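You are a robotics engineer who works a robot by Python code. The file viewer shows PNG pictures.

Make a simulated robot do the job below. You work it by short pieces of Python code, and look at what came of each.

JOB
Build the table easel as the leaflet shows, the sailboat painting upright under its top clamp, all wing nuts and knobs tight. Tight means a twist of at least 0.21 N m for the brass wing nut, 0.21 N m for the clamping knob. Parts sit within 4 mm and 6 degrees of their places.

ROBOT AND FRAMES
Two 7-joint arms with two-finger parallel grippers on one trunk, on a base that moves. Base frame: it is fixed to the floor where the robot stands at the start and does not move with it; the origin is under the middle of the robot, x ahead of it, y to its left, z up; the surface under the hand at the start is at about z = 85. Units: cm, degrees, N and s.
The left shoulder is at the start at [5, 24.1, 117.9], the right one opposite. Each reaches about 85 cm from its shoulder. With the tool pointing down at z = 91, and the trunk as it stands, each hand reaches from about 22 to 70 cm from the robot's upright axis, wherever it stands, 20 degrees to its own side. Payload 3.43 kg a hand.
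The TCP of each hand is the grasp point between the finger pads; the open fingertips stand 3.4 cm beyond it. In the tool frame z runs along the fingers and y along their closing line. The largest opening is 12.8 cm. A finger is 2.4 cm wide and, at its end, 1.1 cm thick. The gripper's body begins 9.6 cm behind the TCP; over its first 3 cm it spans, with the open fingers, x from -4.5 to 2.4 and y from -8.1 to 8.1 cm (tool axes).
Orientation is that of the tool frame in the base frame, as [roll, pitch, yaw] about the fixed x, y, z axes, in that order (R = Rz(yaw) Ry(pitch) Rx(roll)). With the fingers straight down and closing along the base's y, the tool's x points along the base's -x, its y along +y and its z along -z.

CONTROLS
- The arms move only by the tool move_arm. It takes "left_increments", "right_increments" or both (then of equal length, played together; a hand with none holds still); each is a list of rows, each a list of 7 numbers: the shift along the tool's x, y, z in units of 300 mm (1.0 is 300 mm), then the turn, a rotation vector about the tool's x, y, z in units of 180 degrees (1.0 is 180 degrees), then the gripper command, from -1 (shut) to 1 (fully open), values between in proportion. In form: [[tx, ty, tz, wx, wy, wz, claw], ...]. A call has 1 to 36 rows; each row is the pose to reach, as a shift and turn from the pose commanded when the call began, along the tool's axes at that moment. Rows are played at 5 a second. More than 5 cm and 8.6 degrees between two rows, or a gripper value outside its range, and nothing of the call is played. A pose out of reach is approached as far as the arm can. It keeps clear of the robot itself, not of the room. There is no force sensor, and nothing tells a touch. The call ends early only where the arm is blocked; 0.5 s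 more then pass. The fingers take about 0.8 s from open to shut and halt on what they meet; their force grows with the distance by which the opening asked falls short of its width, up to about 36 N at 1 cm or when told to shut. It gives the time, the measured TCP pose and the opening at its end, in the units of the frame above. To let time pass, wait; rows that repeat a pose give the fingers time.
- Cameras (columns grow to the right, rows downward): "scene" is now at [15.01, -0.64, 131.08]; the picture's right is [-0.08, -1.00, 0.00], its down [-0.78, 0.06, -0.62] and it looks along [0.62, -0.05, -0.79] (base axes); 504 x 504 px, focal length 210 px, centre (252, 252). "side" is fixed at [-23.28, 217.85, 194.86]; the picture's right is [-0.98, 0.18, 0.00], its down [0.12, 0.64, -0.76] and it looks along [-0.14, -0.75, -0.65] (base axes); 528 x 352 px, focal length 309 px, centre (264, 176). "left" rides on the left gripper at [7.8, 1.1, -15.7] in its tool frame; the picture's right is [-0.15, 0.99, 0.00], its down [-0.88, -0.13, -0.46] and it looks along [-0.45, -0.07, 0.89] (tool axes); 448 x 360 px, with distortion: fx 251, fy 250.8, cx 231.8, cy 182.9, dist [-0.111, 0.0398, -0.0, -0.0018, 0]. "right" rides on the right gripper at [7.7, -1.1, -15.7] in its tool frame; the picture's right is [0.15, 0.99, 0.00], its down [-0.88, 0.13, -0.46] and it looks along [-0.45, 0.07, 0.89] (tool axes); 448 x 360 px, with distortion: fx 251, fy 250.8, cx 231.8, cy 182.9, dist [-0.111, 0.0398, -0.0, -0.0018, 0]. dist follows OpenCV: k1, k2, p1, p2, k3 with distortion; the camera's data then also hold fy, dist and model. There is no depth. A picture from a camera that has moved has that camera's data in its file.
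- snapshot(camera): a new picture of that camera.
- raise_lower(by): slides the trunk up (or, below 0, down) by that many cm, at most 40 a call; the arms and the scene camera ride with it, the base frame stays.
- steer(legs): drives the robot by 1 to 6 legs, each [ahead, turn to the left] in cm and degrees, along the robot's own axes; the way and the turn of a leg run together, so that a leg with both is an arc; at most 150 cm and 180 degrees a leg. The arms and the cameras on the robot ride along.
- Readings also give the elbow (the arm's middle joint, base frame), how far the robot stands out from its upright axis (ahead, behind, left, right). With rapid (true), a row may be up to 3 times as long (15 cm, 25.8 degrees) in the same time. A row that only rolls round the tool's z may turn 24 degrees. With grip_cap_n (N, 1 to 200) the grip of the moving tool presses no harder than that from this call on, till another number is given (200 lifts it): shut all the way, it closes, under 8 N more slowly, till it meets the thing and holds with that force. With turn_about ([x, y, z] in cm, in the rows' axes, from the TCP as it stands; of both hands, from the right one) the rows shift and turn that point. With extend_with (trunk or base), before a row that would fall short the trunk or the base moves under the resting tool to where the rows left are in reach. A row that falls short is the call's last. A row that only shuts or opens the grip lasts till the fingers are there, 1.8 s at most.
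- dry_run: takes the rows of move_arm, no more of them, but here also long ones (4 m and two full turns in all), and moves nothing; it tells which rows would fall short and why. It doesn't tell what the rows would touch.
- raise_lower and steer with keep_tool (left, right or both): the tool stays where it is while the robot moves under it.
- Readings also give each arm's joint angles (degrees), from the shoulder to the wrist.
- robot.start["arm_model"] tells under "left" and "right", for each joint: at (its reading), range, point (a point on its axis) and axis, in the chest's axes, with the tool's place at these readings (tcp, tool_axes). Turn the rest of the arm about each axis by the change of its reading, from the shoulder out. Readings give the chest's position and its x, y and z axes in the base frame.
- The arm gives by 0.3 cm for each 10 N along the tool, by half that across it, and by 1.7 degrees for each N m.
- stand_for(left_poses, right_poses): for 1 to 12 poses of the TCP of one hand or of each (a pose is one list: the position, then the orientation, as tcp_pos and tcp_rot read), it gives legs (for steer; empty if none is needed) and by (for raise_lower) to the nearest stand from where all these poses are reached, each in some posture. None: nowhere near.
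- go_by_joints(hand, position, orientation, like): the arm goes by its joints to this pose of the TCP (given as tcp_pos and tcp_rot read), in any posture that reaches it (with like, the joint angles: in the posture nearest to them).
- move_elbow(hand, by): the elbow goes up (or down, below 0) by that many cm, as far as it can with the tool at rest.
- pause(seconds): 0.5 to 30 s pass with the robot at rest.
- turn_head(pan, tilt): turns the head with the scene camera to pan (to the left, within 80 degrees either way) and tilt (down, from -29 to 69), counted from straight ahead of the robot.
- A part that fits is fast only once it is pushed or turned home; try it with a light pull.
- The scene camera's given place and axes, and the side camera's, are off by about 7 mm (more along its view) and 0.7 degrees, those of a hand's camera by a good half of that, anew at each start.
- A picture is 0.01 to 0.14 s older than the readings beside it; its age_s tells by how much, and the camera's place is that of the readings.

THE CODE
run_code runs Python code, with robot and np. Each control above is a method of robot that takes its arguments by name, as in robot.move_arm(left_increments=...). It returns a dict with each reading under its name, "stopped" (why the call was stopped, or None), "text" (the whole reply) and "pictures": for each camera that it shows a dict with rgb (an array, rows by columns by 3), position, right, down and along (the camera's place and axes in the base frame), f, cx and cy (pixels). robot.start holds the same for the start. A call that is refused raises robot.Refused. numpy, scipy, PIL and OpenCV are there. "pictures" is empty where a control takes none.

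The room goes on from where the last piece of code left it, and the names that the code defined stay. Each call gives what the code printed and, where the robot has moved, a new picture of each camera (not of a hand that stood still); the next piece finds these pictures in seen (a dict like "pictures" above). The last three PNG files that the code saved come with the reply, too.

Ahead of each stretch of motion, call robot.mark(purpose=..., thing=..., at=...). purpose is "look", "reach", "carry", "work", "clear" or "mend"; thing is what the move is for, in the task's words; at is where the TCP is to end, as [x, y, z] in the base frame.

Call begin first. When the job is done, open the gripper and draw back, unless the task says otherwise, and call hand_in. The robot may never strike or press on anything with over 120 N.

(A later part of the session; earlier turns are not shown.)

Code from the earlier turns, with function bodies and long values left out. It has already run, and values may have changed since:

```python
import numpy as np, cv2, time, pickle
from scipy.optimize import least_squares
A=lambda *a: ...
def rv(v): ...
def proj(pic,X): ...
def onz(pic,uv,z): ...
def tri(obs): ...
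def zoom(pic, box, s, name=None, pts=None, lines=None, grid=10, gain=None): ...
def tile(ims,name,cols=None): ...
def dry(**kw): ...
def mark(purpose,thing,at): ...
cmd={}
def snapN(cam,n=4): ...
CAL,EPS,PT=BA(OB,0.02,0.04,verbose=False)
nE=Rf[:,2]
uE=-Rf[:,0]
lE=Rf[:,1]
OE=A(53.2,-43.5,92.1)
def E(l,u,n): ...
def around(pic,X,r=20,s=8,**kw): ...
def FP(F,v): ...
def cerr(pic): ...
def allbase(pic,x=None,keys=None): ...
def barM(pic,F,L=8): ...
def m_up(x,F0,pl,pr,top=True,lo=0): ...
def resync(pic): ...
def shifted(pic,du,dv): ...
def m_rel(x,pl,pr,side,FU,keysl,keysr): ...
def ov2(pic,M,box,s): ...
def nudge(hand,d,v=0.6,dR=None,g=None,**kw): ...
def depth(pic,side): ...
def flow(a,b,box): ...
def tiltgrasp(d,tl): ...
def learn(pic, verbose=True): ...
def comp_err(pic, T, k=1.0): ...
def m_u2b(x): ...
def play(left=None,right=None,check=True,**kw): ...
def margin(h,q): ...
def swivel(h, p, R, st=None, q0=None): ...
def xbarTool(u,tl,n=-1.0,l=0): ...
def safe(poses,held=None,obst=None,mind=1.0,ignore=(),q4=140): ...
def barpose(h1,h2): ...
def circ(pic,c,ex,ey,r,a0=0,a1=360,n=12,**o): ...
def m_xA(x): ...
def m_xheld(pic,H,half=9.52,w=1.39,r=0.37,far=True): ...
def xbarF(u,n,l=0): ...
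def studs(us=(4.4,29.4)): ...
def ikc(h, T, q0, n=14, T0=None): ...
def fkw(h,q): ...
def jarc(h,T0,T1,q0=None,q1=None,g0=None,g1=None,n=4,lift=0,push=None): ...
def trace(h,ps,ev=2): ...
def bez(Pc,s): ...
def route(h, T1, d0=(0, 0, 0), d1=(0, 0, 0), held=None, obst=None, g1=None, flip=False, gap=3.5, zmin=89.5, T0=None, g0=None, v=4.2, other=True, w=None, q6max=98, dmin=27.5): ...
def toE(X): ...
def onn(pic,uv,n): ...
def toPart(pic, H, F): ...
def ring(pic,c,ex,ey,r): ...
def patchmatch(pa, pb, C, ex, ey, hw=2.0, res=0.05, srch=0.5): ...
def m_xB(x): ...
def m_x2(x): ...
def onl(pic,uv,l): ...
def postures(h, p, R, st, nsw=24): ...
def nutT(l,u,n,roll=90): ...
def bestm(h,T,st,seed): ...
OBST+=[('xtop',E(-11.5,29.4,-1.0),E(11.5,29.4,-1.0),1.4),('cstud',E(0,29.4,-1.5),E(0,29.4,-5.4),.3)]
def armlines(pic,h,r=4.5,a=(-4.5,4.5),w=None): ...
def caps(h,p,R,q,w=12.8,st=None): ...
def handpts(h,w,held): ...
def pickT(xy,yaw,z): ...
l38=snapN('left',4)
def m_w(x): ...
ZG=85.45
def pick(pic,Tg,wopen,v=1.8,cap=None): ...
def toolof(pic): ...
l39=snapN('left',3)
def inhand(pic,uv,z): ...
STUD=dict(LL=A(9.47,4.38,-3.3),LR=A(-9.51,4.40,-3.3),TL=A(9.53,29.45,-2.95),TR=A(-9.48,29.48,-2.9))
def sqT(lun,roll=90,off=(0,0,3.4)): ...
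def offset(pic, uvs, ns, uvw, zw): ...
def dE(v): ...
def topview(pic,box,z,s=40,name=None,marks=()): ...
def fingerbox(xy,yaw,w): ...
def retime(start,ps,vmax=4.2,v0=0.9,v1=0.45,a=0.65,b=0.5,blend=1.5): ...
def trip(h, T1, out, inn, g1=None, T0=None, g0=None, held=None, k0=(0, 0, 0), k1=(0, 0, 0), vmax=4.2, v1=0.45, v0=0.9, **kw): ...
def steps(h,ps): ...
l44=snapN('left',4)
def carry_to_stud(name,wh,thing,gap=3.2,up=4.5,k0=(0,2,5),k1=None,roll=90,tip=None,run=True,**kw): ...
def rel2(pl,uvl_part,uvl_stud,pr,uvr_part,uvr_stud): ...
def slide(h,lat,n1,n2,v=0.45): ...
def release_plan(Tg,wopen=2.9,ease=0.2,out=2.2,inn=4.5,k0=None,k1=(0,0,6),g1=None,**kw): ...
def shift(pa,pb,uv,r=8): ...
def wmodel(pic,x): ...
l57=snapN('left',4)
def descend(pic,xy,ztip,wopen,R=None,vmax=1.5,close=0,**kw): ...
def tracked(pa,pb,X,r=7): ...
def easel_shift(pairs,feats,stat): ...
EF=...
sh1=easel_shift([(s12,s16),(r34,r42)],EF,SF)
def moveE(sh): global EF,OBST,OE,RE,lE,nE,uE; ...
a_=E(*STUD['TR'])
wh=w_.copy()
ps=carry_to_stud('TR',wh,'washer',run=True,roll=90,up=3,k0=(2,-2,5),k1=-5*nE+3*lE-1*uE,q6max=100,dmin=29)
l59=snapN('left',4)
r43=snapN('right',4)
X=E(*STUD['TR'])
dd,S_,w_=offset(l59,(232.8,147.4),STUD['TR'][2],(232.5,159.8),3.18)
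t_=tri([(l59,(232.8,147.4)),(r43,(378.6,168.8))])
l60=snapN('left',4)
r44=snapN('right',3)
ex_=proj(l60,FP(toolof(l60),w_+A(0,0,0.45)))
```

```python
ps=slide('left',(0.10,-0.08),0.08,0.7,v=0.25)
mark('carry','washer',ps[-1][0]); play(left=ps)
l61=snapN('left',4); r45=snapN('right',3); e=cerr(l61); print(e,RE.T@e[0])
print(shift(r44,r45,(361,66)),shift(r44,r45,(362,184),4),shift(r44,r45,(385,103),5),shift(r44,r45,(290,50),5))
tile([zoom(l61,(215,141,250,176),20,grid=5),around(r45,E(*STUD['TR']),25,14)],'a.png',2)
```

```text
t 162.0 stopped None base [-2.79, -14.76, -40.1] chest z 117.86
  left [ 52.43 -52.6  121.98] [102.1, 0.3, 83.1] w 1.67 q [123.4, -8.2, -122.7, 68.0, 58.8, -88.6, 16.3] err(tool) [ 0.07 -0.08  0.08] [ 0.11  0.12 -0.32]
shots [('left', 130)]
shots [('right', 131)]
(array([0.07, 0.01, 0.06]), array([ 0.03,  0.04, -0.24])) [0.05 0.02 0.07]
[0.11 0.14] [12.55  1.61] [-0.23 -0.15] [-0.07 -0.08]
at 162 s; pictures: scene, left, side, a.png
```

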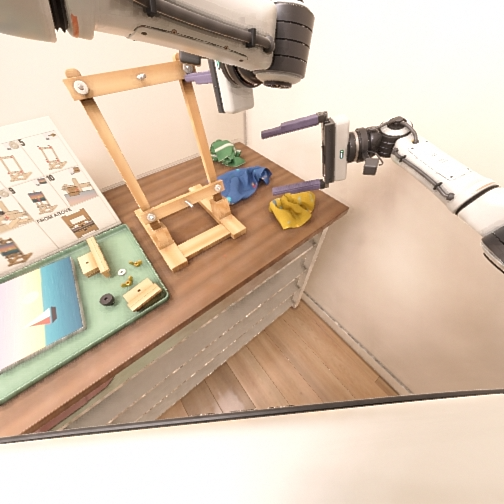

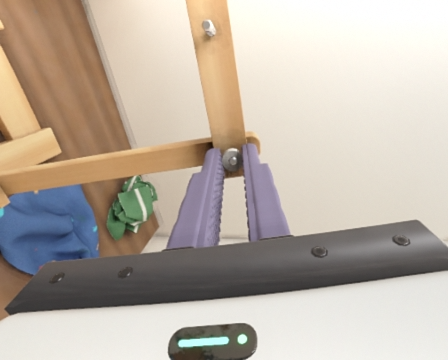

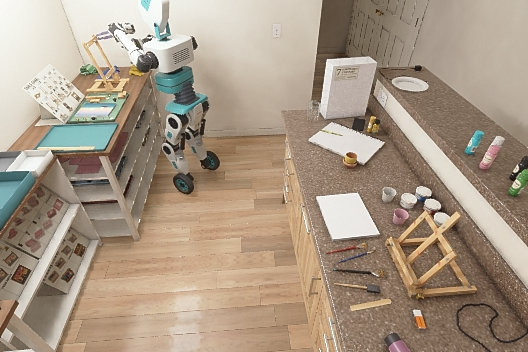

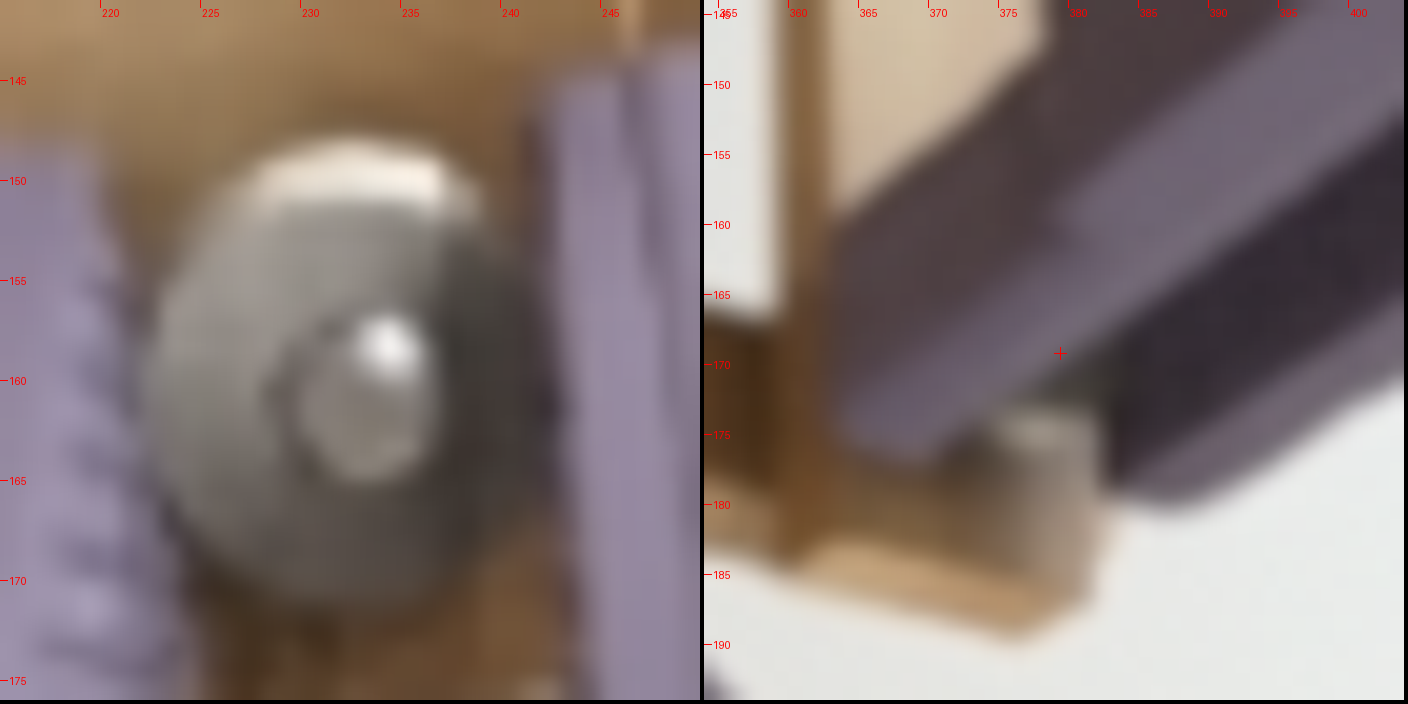

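```python
p,R=cmd['left']; ps=[(p+s*nE,R,0) for s in (0.25,0.5,0.7,0.8)]
mark('carry','washer',ps[-1][0]); play(left=ps)
l62=snapN('left',4); r46=snapN('right',3); e=cerr(l62); print(e,RE.T@e[0])
print(shift(r44,r46,(361,66)),shift(r44,r46,(385,103),5),shift(r44,r46,(290,50),5))
tile([zoom(l62,(215,141,250,176),20,grid=5),around(r46,E(*STUD['TR']),25,14)],'a.png',2)
tile([around(p_,PT[k],24,10,pts=[]) for k in('nC','nD') for p_ in (l38,l39,l44)]+[around(l57,PT['nC'],24,10,pts=[]),around(l57,PT['k2'],24,10,pts=[])],'b.png',4)
```

```text
t 163.1 stopped None base [-2.8, -14.76, -40.1] chest z 117.86
  left [ 53.07 -52.64 121.68] [102.2, 0.2, 83.0] w 1.67 q [122.8, -7.9, -122.9, 67.1, 58.4, -87.9, 15.8] err(tool) [ 0.11 -0.24 -0.03] [ 0.21  0.04 -0.2 ]
shots [('left', 132)]
shots [('right', 133)]
(array([0.1 , 0.08, 0.02]), array([ 0.11,  0.13, -0.31])) [0.09 0.09 0.04]
[-0.12 -0.06] [-0.05  0.05] [-0.02  0.02]
at 163 s; pictures: scene, left, side, a.png, b.png
```

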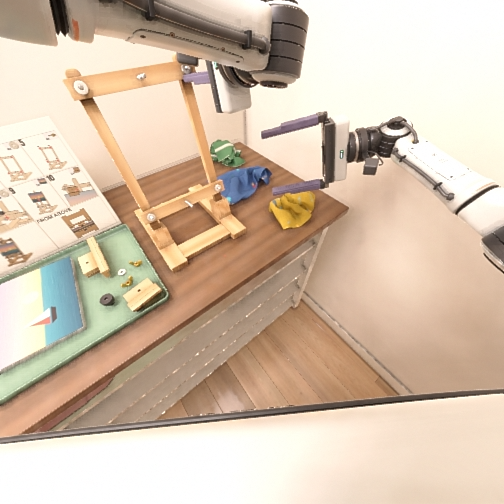

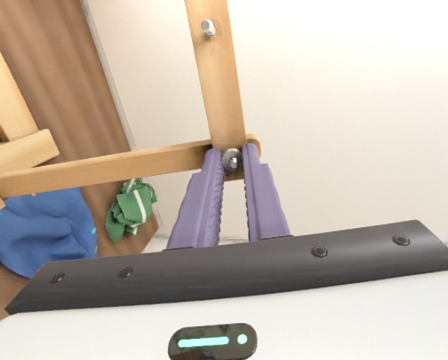

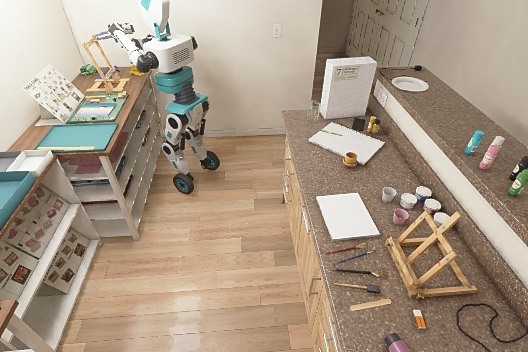

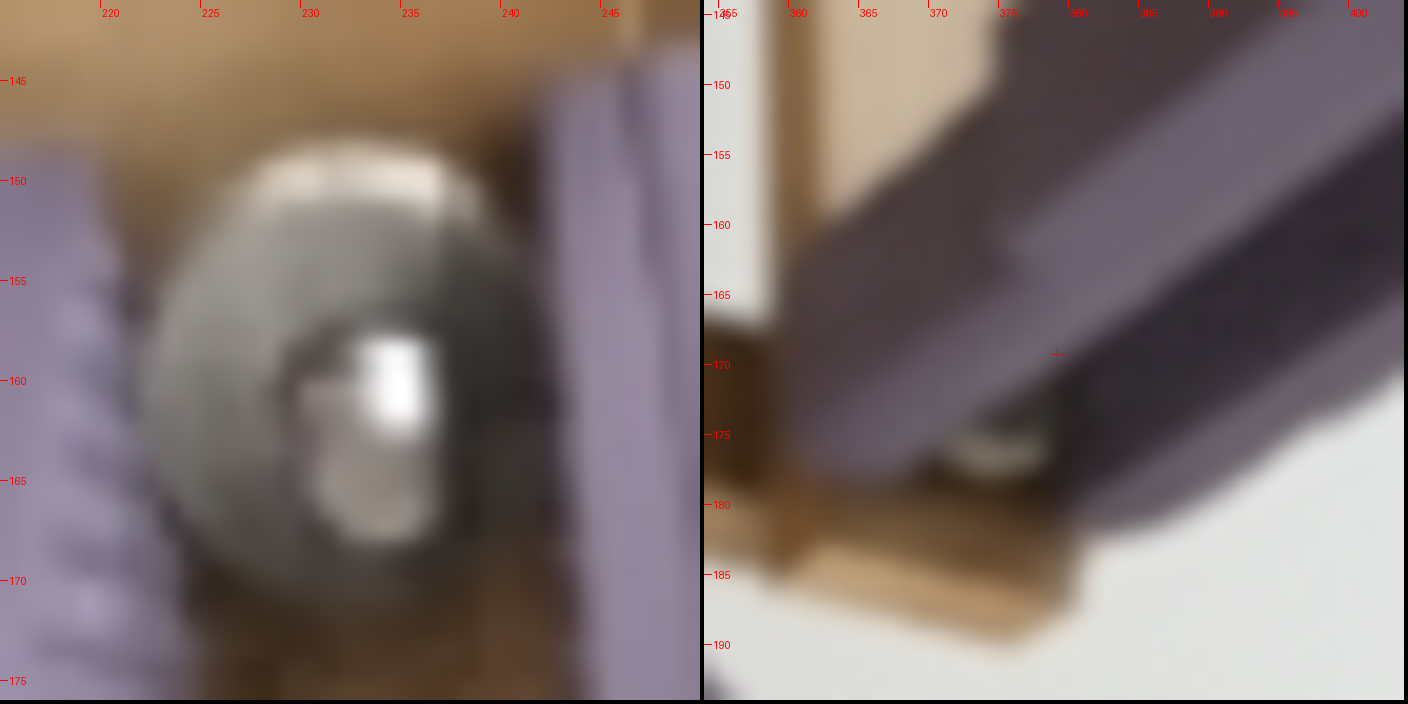

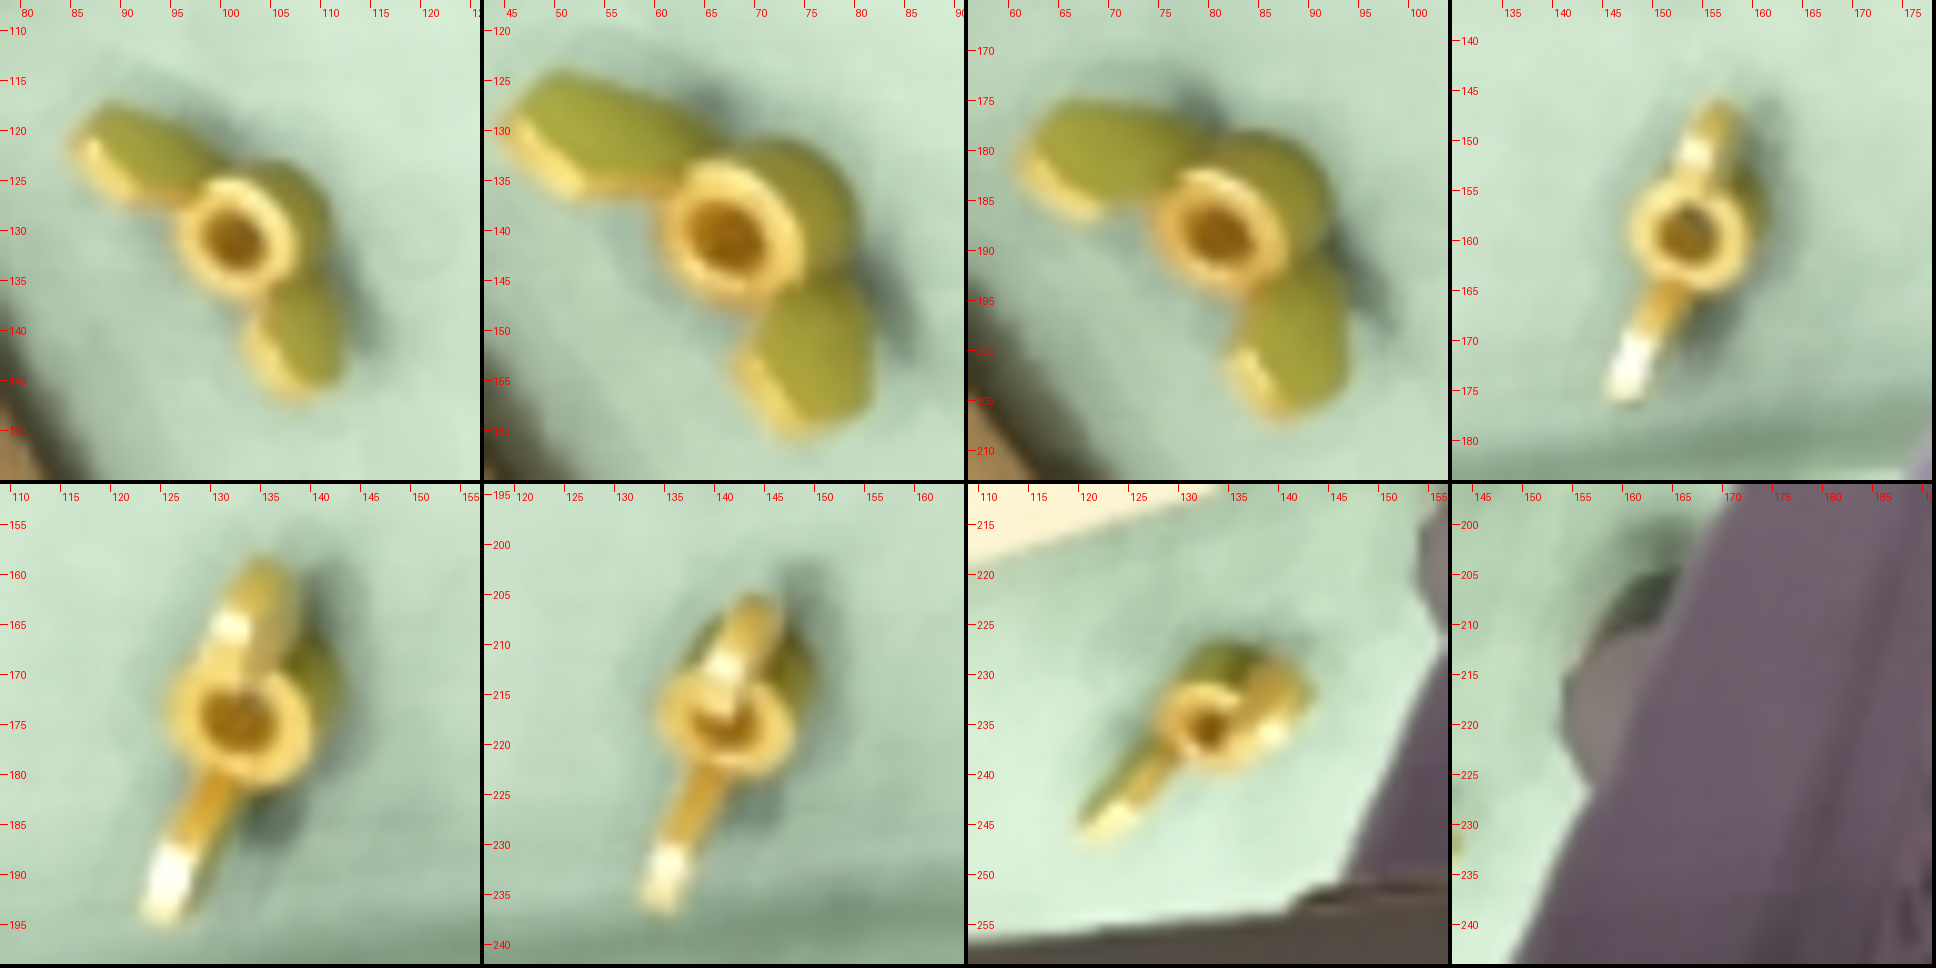

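```python
NUT=dict(r=0.6,h=0.85,t=0.15,prof=[(0.55,0.15),(1.55,0.75),(1.62,1.4),(1.05,1.55),(0.55,0.85)])
def nutlines(pic,F,N=NUT):
    a=np.linspace(0,2*np.pi,30); L=[]
    for z,r_ in((0,N['r']),(N['h'],N['r']),(N['h'],0.33)): L.append(proj(pic,np.array([FP(F,(r_*np.cos(t),r_*np.sin(t),z)) for t in a])))
    for s in(-1,1):
        for t in(-N['t'],N['t']): L.append(proj(pic,np.array([FP(F,(s*x,t,z)) for x,z in N['prof']])))
    return L
obsN=[(l39,(45.6,129.3),-1,2),(l39,(52.3,135.3),-1,3),(l39,(50.5,124.3),-1,1),(l39,(69.0,153.3),1,3),(l39,(75,159.5),1,2),(l39,(81.5,157.5),1,1),
      (l44,(61.8,181.2),-1,2),(l44,(68,185.8),-1,3),(l44,(66,174.8),-1,1),(l44,(82.6,200.7),1,3),(l44,(87.5,206),1,2),(l44,(94,203.5),1,1),
      (l38,(86,121.5),-1,2),(l38,(90.8,126.5),-1,3),(l38,(88.7,117.2),-1,1),(l38,(103.5,140.5),1,3),(l38,(108.2,146.5),1,2),(l38,(112.5,145),1,1)]
hub={l39['id']:(67.3,140.7),l44['id']:(81.2,188.2),l38['id']:(101.5,130.9)}
def f(x):
    res=[]
    for pic,uv,s,k in obsN:
        R_=rv([0,0,x[0]]); c=onz(pic,hub[pic['id']],ZG+0.85)-A(0,0,0.85); t=0.15*np.sign((pic['position']-c)@R_[:,1]) if k==1 else 0
        res.append(proj(pic,c+R_@A(s*x[2*k-1],t,x[2*k]))-A(uv))
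    return np.concatenate(res)
s=least_squares(f,A(-75,1.55,.75,1.6,1.4,1.05,1.55)); print(s.x,np.abs(s.fun).mean())
x=s.x; NUT['prof']=[(0.55,0.15),(x[1],x[2]),(x[3],x[4]),(x[5],x[6]),(0.55,0.85)]
for p_ in (l38,l39,l44): print(onz(p_,hub[p_['id']],ZG+0.85))
FC=(A(*PT['nC'][:2],ZG),rv([0,0,x[0]]))
yD=np.degrees(np.arctan2(*(onz(l38,(147.3,172.8),ZG+1.5)-onz(l38,(154.3,151.3),ZG+1.5))[1::-1])); print(yD,[onz(p_,uv,ZG+.85) for p_,uv in((l38,(153.5,159.5)),(l39,(132.7,174.8)))])
FD=(A(*PT['nD'][:2],ZG),rv([0,0,yD]))
tile([around(p_,F[0]+A(0,0,.8),24,10,pts=[],lines=nutlines(p_,F)) for F in(FC,FD) for p_ in (l38,l39,l44)],'b.png',3)
```

```text
[-71.66   1.64   1.19   1.46   1.8    0.85   1.75] 0.30508016500228385
[ 48.67 -20.42  86.3 ]
[ 48.66 -20.43  86.3 ]
[ 48.79 -20.39  86.3 ]
-129.015481042144 [array([ 52.6 , -24.59,  86.3 ]), array([ 52.59, -24.6 ,  86.3 ])]
at 163 s; pictures: b.png
```

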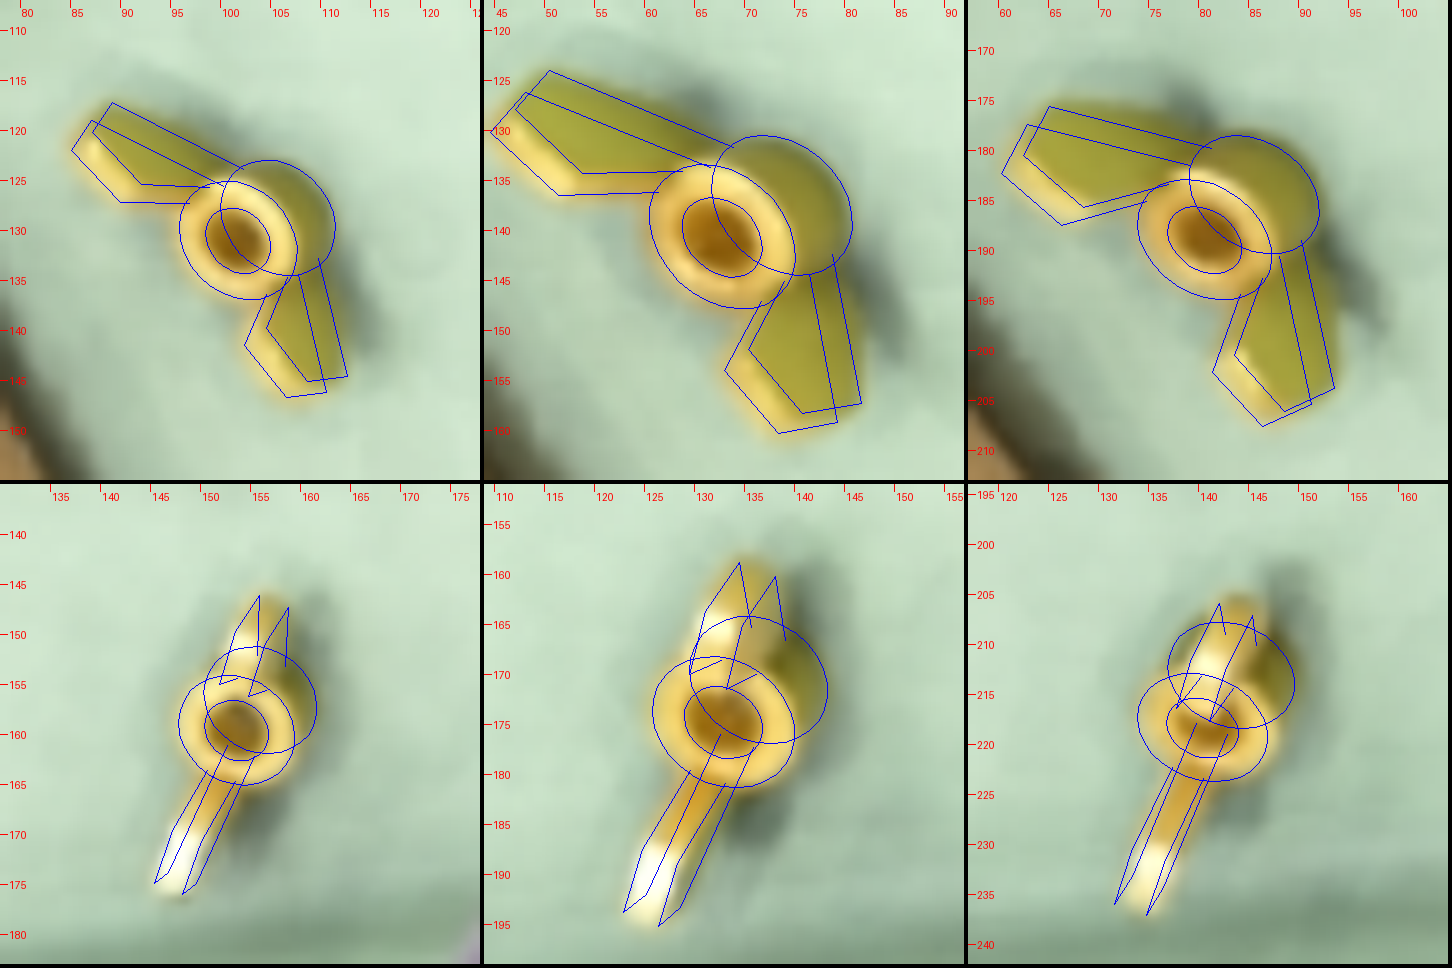

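```python
Tg=pickT(A(48.66,-20.44)-A(0.05,0.08),-71.7,ZG+0.25)
r0_,ps=release_plan(Tg,ease=0.02,g1=2.5,inn=4.0,k0=-4*nE+4*lE-2*uE,k1=(0,0,5),q6max=100,dmin=29); trace('left',ps,3); print(dry(left=ps))
topview(l38,(42,-28,56,-14),85.6,50,'a.png',marks=fingerbox(Tg[0],-71.7,2.5)+fingerbox(PT['nD'],-105,2.5))
```

```text
route cost 0.3 [-2. -2. -1. -0. -0. -0.  0. -0.  0.  0. -0.  0.]
18 (np.float64(4.1302459362965145), np.float64(7.59494818106692))
rows 18 ik {'left': 0.01} closest [((0.2, 17), ('left', 'finger', 'table')), ((0.4, 0), ('left', 'finger', 'stud')), ((0.5, 0), ('left', 'finger', 'xtop')), ((0.7, 0), ('left', 'finger', 'uprR')), ((3.8, 3), ('left', 'finger', 'cstud')), ((4.0, 8), ('left', 'finger', 'uprL'))]
   left q end [ 103.   57. -116.  109.   92.  -74.   18.] min [ 103.   -9. -122.   68.   59.  -97.   16.] max [ 127.   58. -110.  112.   96.  -74.   33.]
   0 [ 52. -53. 122.] 0.01 [ 123.   -8. -122.   68.   59.  -89.   16.] [ 33. -21. 134.]
   3 [ 48. -47. 119.] 0.0 [ 127.   -2. -118.   85.   65.  -96.   24.] [ 34. -18. 136.]
   6 [ 47. -39. 112.] 0.0 [ 125.   15. -112.  101.   78.  -96.   32.] [ 40. -11. 135.]
   9 [ 48. -31. 105.] 0.0 [ 120.   34. -110.  110.   87.  -91.   32.] [ 45.  -2. 131.]
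   12 [ 48. -23.  97.] 0.01 [ 112.   54. -112.  111.   95.  -83.   21.] [ 46.   7. 125.]
   15 [ 49. -21.  90.] 0.0 [ 104.   57. -115.  109.   93.  -75.   18.] [ 47.   8. 121.]
   17 [ 49. -21.  89.] 0.0 [ 103.   57. -116.  109.   92.  -74.   18.] [ 47.   8. 121.]
every row is in reach
at 163 s; pictures: scene, side, a.png
```

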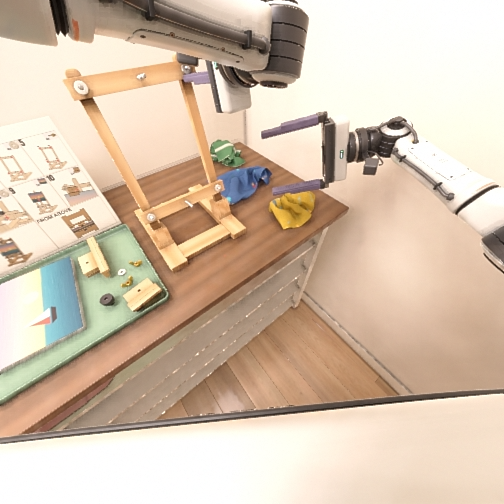

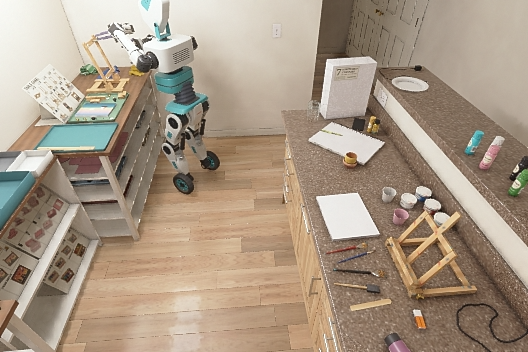

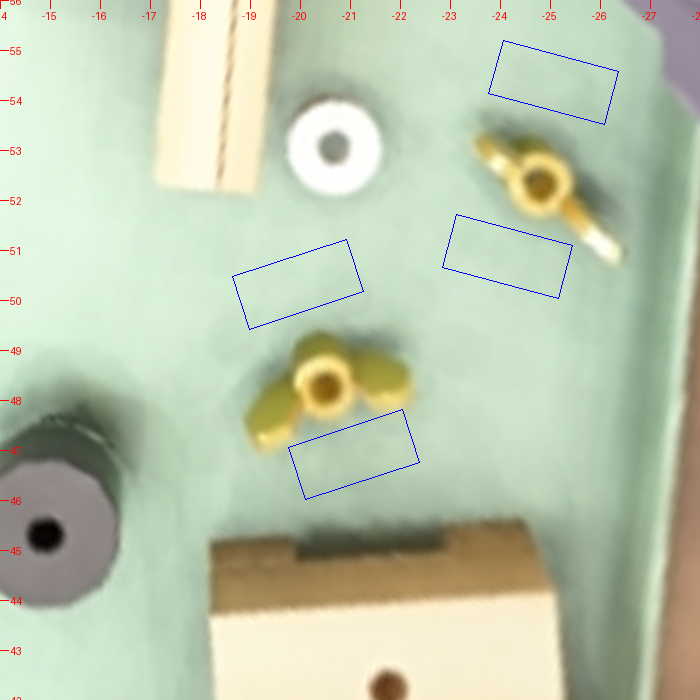

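```python
r0_,ps=release_plan(Tg,ease=0.02,g1=2.3,inn=4.0,k0=-4*nE+4*lE-2*uE,k1=(0,0,5),q6max=100,dmin=29)
mark('clear','washer',r0_[0][0]-2.2*nE); play(left=r0_[1:])
mark('reach','brass wing nut',Tg[0]); play(left=ps+[(Tg[0],Tg[1],0)])
l63=snapN('left',4); r47=snapN('right',3); print(cerr(l63))
def nutF(pic,x,y,zb,yaw=0,tilt=0):
    T=toolof(pic); return FP(T,(x,y,zb)),T[1]@rv([0,tilt,0])@rv([0,0,yaw])@rv([180,0,0])
tile([zoom(l63,(205,135,260,195),13,grid=5,lines=nutlines(l63,nutF(l63,0,-0.05,3.65))),zoom(l63,(205,135,260,195),13,grid=5),around(r47,E(*STUD['TR']),20,12)],'a.png',3)
```

```text
route cost 0.3 [-2. -2. -1. -0. -0. -0.  0. -0.  0.  0. -0.  0.]
18 (np.float64(4.1302459362965145), np.float64(7.59494818106692))
rows 18 ik {'left': 0.01} closest [((0.2, 17), ('left', 'finger', 'table')), ((0.4, 0), ('left', 'finger', 'stud')), ((0.5, 0), ('left', 'finger', 'xtop')), ((0.7, 0), ('left', 'finger', 'uprR')), ((3.8, 3), ('left', 'finger', 'cstud')), ((4.1, 8), ('left', 'finger', 'uprL'))]
   left q end [ 103.   57. -116.  109.   92.  -74.   18.] min [ 103.   -9. -122.   68.   59.  -97.   16.] max [ 127.   58. -110.  112.   96.  -74.   33.]
t 163.9 stopped None base [-2.79, -14.76, -40.1] chest z 117.86
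  left [ 53.05 -52.8  121.62] [101.8, -0.2, 83.1] w 2.87 q [122.6, -8.2, -123.2, 66.9, 58.1, -88.0, 15.7] err(tool) [-0.05 -0.3  -0.  ] [-0.19  0.22  0.17]
t 168.6 stopped None base [-2.79, -14.76, -40.1] chest z 117.91
  left [ 48.53 -20.52  88.91] [179.9, 0.1, 108.2] w 1.12 q [102.8, 57.1, -116.3, 109.4, 91.4, -73.1, 18.6] err(tool) [ 0.03 -0.08  0.19] [-0.1 -0.1  0.1]
shots [('left', 134)]
shots [('right', 135)]
(array([-0.05,  0.02, -0.01]), array([-0.17, -0.1 ,  0.16]))
at 169 s; pictures: scene, left, side
```

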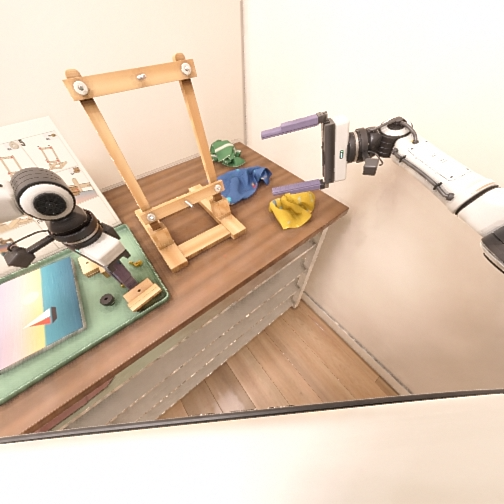

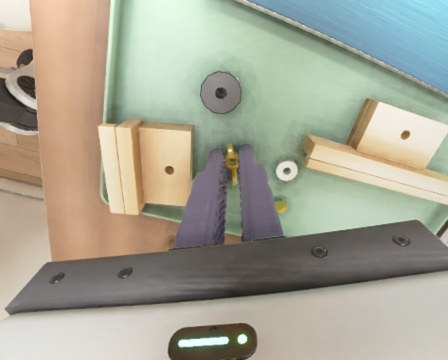

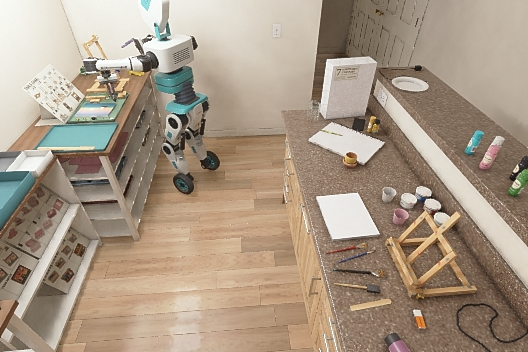

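```python
tile([zoom(l63,(212,138,254,192),13,grid=5,lines=nutlines(l63,nutF(l63,0,-0.05,3.6))),zoom(l63,(212,138,254,192),13,grid=5),around(r47,E(*STUD['TR']),20,10)],'c.png',3)
```

```text
at 169 s; pictures: c.png
```

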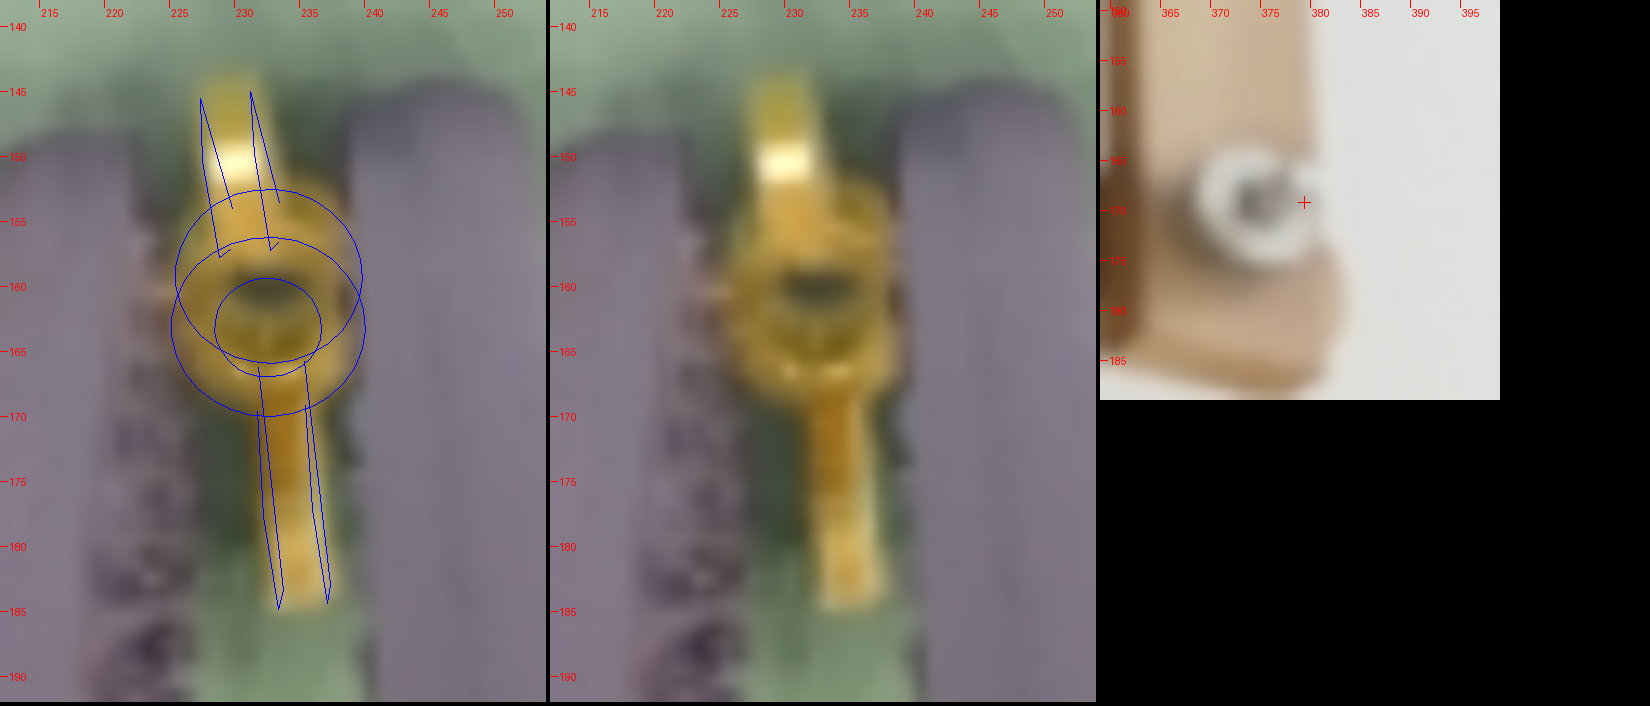

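```python
wn=A(0.03,-0.05,3.58)
ps=carry_to_stud('LL',wn,'brass wing nut',gap=2.6,run=False,roll=90,up=4,k0=(0,0,4),k1=-3*nE+3*lE+3*uE,q6max=104,dmin=28); trace('left',ps); print(dry(left=ps))
```

```text
route cost 0.2 [ 0. -0. -0.  0. -0. -0.  0.  0.  0.  1.  0.  0.]
17 (np.float64(2.4078818222400935), np.float64(6.835496305473761))
rows 17 ik {'left': 0.01} closest [((1.1, 0), ('left', 'finger', 'table')), ((2.3, 16), ('left', 'finger', 'stud')), ((3.3, 16), ('left', 'finger', 'xlow')), ((4.4, 16), ('left', 'finger', 'uprL')), ((4.8, 16), ('left', 'finger', 'sock')), ((7.0, 0), ('left', 'body', 'xlow'))]
   left q end [ 107.    2. -137.  119.   46. -112.   66.] min [ 104.    2. -137.  109.   46. -113.   18.] max [ 116.   58. -113.  131.   96.  -75.   66.]
   0 [ 49. -21.  90.] 0.0 [ 104.   57. -116.  109.   93.  -75.   18.] [ 47.   8. 121.]
   2 [ 49. -21.  94.] 0.0 [ 108.   58. -114.  110.   96.  -79.   18.] [ 46.   9. 123.]
   4 [ 48. -22.  97.] 0.0 [ 113.   53. -114.  119.   87.  -83.   28.] [ 46.   7. 125.]
   6 [ 47. -24.  98.] 0.0 [ 115.   46. -115.  125.   77.  -87.   38.] [ 46.   3. 127.]
   8 [ 46. -25.  99.] 0.0 [ 116.   37. -118.  130.   67.  -93.   48.] [ 46.  -1. 128.]
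   10 [ 46. -27. 100.] 0.0 [ 114.   26. -122.  131.   59. -101.   56.] [ 45.  -7. 129.]
   12 [ 45. -29. 100.] 0.0 [ 112.   15. -127.  129.   52. -110.   62.] [ 43. -13. 128.]
   14 [ 45. -31.  99.] 0.0 [ 109.    5. -135.  123.   48. -113.   66.] [ 40. -18. 127.]
   16 [ 46. -33.  98.] 0.01 [ 107.    2. -137.  119.   46. -112.   66.] [ 40. -19. 126.]
every row is in reach
at 169 s; pictures: scene, side
```

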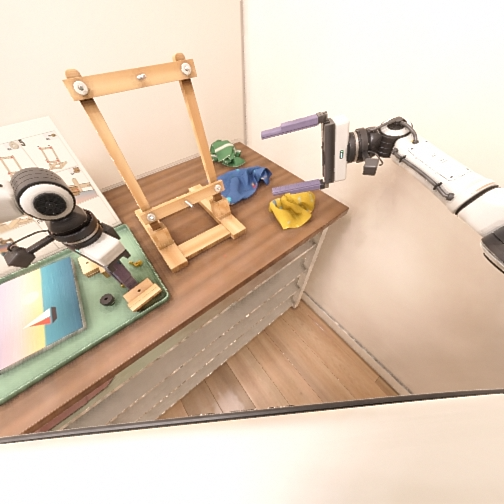

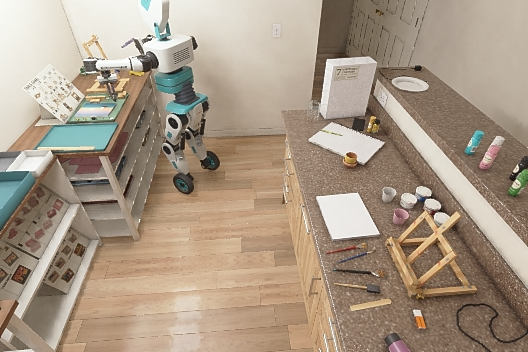

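```python
mark('carry','brass wing nut',ps[-1][0]); play(left=ps)
l64=snapN('left',4); r48=snapN('right',4); learn(l64)
X=E(*STUD['LL'])
def studlines(pic,X,wz=1.0):
    a=np.linspace(0,2*np.pi,30); c=lambda n,r_,du=0: proj(pic,X+n*nE+du*uE+r_*(np.cos(a)[:,None]*lE+np.sin(a)[:,None]*uE))
    return [c(0,0.2),c(0.1,0.3),c(wz,0.9,-0.03),c(wz+0.45,0.9,-0.03)]
tile([zoom(l64,(210,128,256,178),13,grid=5,lines=studlines(l64,X)),zoom(l64,(210,128,256,178),13,grid=5),around(r48,X,25,12)],'a.png',3)
```

```text
t 172.4 stopped None base [-2.79, -14.76, -40.1] chest z 117.82
  left [ 45.85 -32.52  98.23] [101.9, -0.2, 83.0] w 1.12 q [107.5, 1.8, -136.9, 119.3, 46.8, -112.2, 66.0] err(tool) [ 0.08 -0.17  0.03] [-0.1   0.13  0.18]
shots [('left', 136)]
shots [('right', 137)]
learn [-0.01  0.01  0.01  0.02  0.01 -0.  ] err now [-0.04  0.05  0.04] [0.07 0.01 0.13]
at 172 s; pictures: scene, left, side, a.png
```

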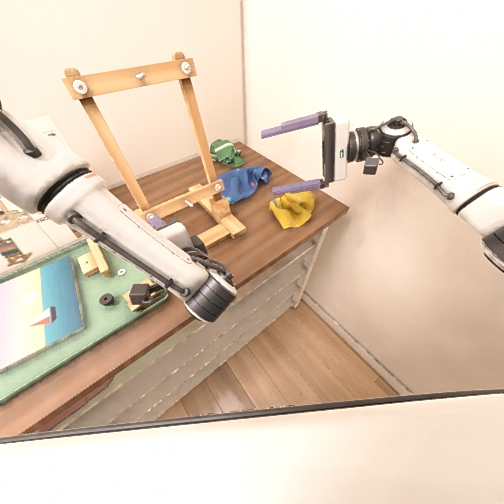

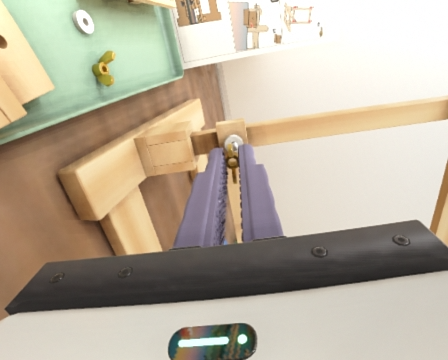

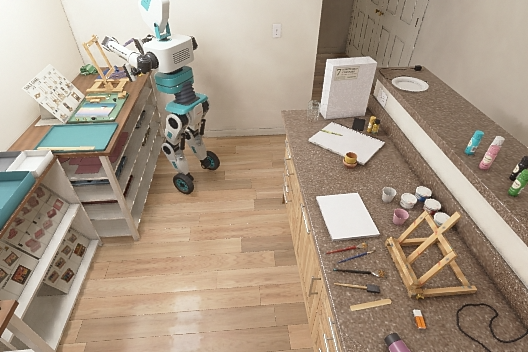

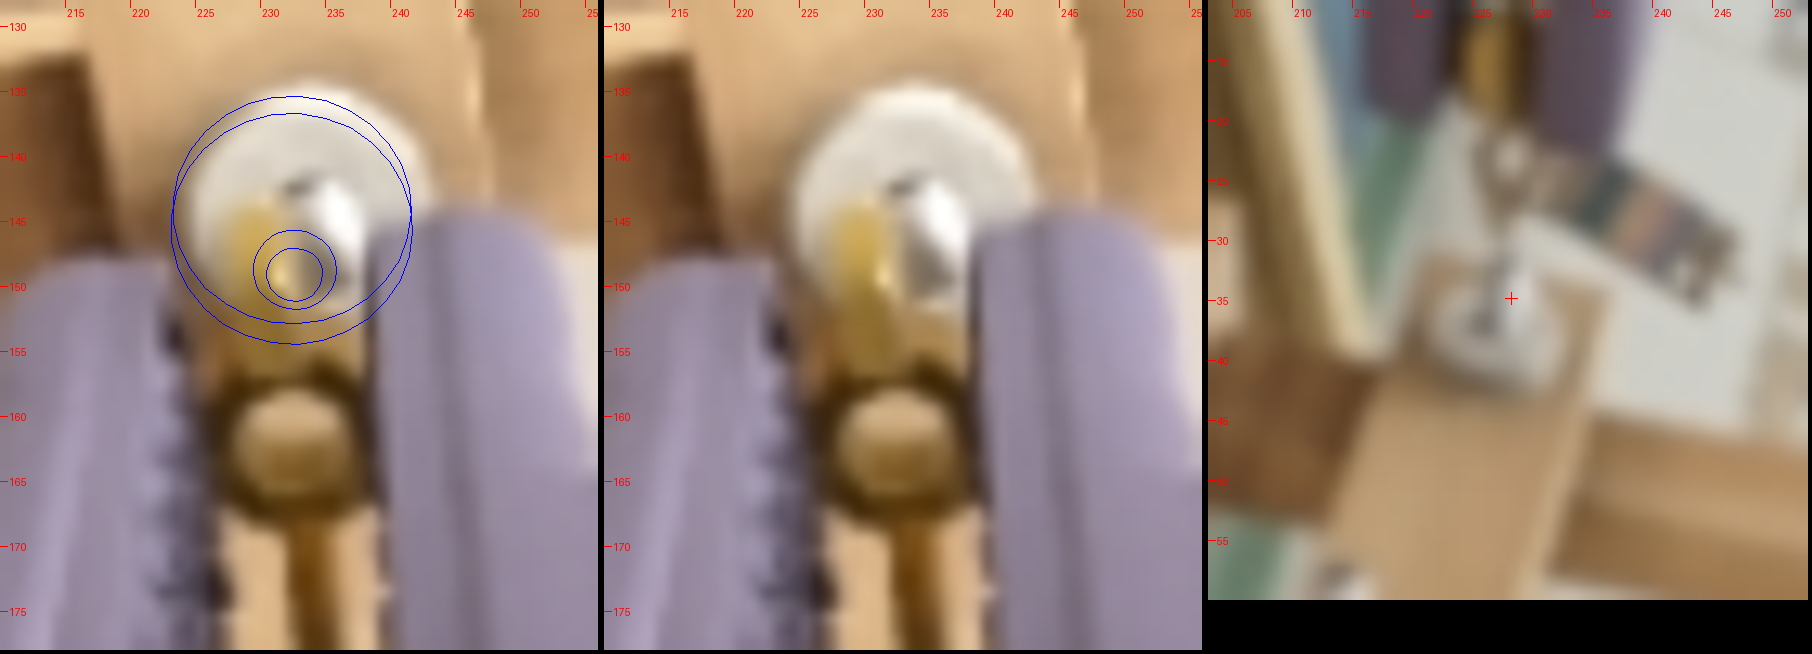

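```python
wt=inhand(l64,(232.3,162.4),2.73); wn=A(wt[0],wt[1],3.58); print(wn)
S_=onn(l64,(234.2,148.0),-3.3); W_=toE(FP(toolof(l64),wn)); dd=S_-W_; print(S_,W_,dd)
print(rel2(l64,proj(l64,FP(toolof(l64),wn)),(234.2,148.0),r48,(227.2,19.8),(227.6,32.6)))
mark('carry','brass wing nut',cmd['left'][0]+dE(dd))
nudge('left',dE(dd-A(0,0,0.3)),v=1.0)
l65=snapN('left',4); r49=snapN('right',4); print(cerr(l65))
X=FP(toolof(l65),wn+A(0,0,0.3))
tile([zoom(l65,(210,132,256,182),13,grid=5,lines=studlines(l65,X)),zoom(l65,(210,132,256,182),13,grid=5),around(r49,E(*STUD['LL']),20,15,pts=[])],'a.png',3)
```

```text
[ 0.08 -0.06  3.58]
[ 9.56  4.54 -3.3 ] [ 9.58  4.39 -5.97] [-0.02  0.15  2.67]
(array([ 9.51,  4.21, -5.85]), array([ 9.63,  4.38, -3.57]), array([0.12, 0.17, 2.29]))
t 173.4 stopped None base [-2.79, -14.76, -40.1] chest z 117.93
  left [ 48.1  -32.69  98.01] [101.9, -0.2, 83.0] w 1.12 q [108.4, 3.4, -139.6, 117.4, 44.7, -108.2, 64.8] err(tool) [ 0.2  -0.07 -0.08] [-0.11  0.13  0.16]
shots [('left', 138)]
shots [('right', 139)]
(array([-0.04,  0.2 , -0.09]), array([0.08, 0.11, 0.19]))
at 173 s; pictures: scene, left, side, a.png
```

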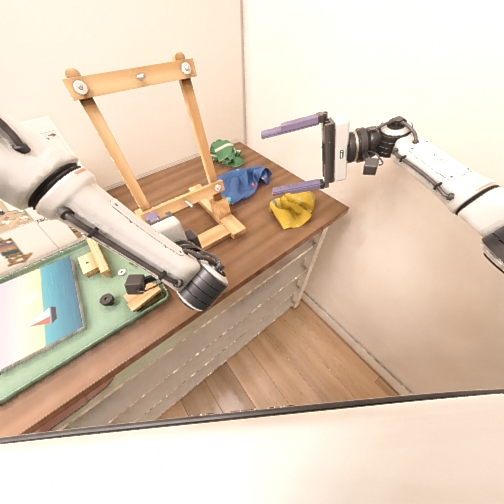

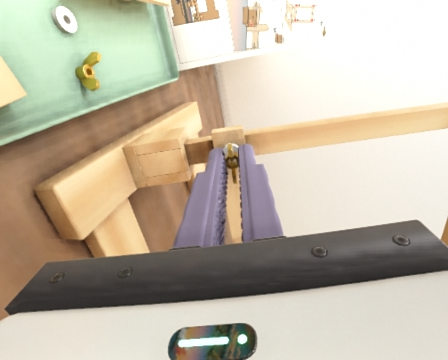

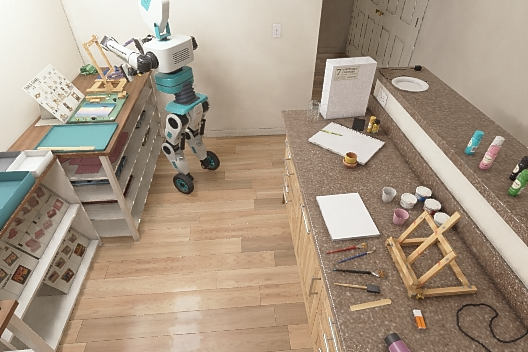

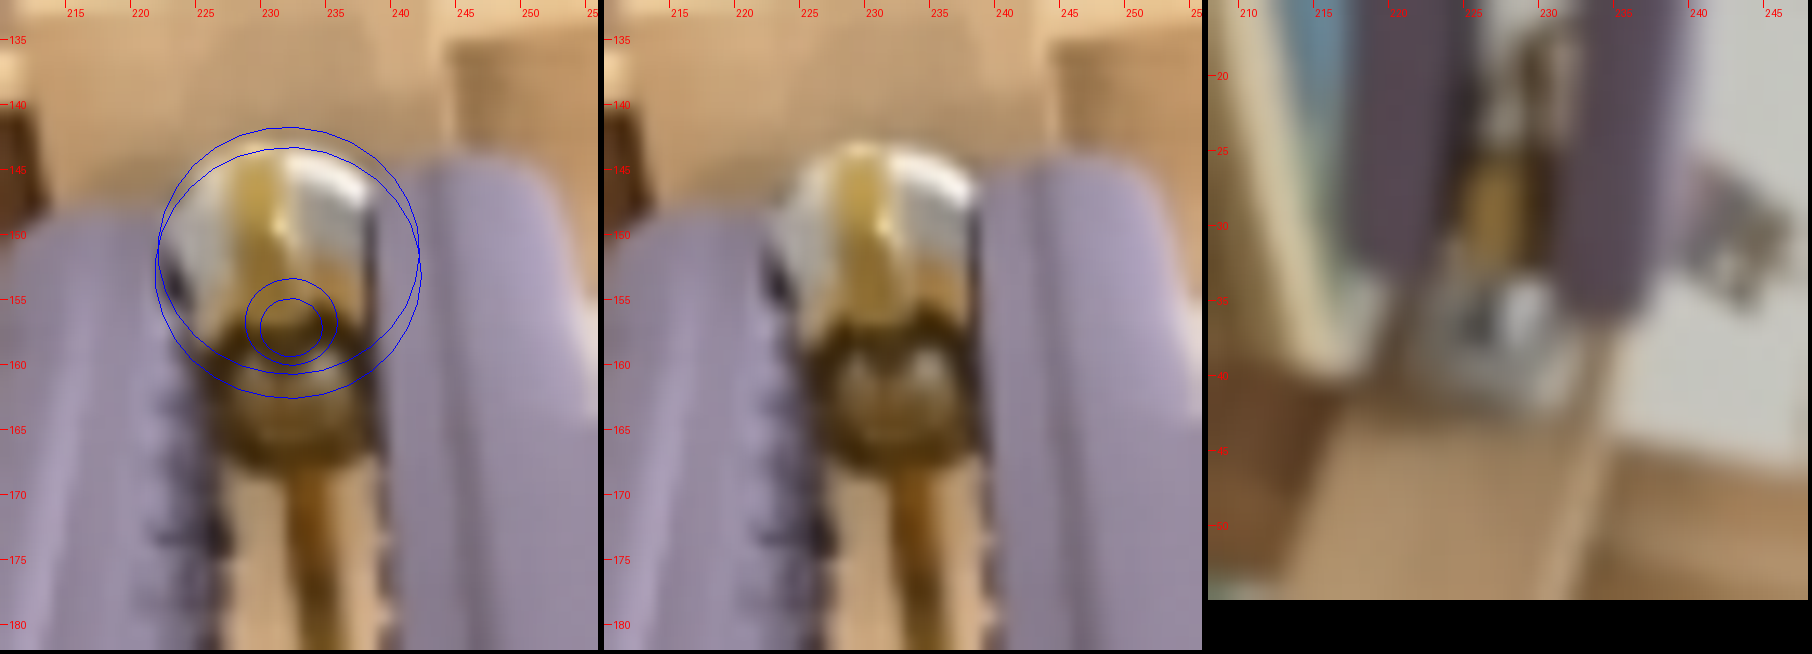

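```python
ps=slide('left',(0.0,-0.09),0.02,0.4,v=0.2)
mark('carry','brass wing nut',ps[-1][0]); play(left=ps)
l66=snapN('left',4); r50=snapN('right',4); e=cerr(l66); print(e,RE.T@e[0])
print(shift(l65,l66,(160,160)),shift(l65,l66,(88,72)),shift(l65,l66,(214,132),5),shift(l65,l66,(244,134),5))
X=FP(toolof(l66),wn+A(0,0,-0.2))
tile([zoom(l66,(210,132,256,182),13,grid=5,lines=studlines(l66,X)),zoom(l66,(210,132,256,182),13,grid=5),around(r50,E(*STUD['LL']),20,15,pts=[])],'a.png',3)
```

```text
t 174.6 stopped None base [-2.79, -14.76, -40.1] chest z 117.93
  left [ 48.46 -32.78  97.76] [102.1, -0.2, 82.8] w 1.12 q [108.3, 3.7, -140.0, 116.8, 44.1, -107.5, 64.4] err(tool) [ 0.16 -0.14 -0.06] [ 0.09 -0.07  0.2 ]
shots [('left', 140)]
shots [('right', 141)]
(array([-0.04,  0.03, -0.03]), array([ 0.17, -0.03,  0.2 ])) [-0.04  0.03 -0.04]
[-2.92  1.33] [-1.97 -0.95] [0.55 0.2 ] [1.34 0.34]
at 175 s; pictures: scene, left, side, a.png
```

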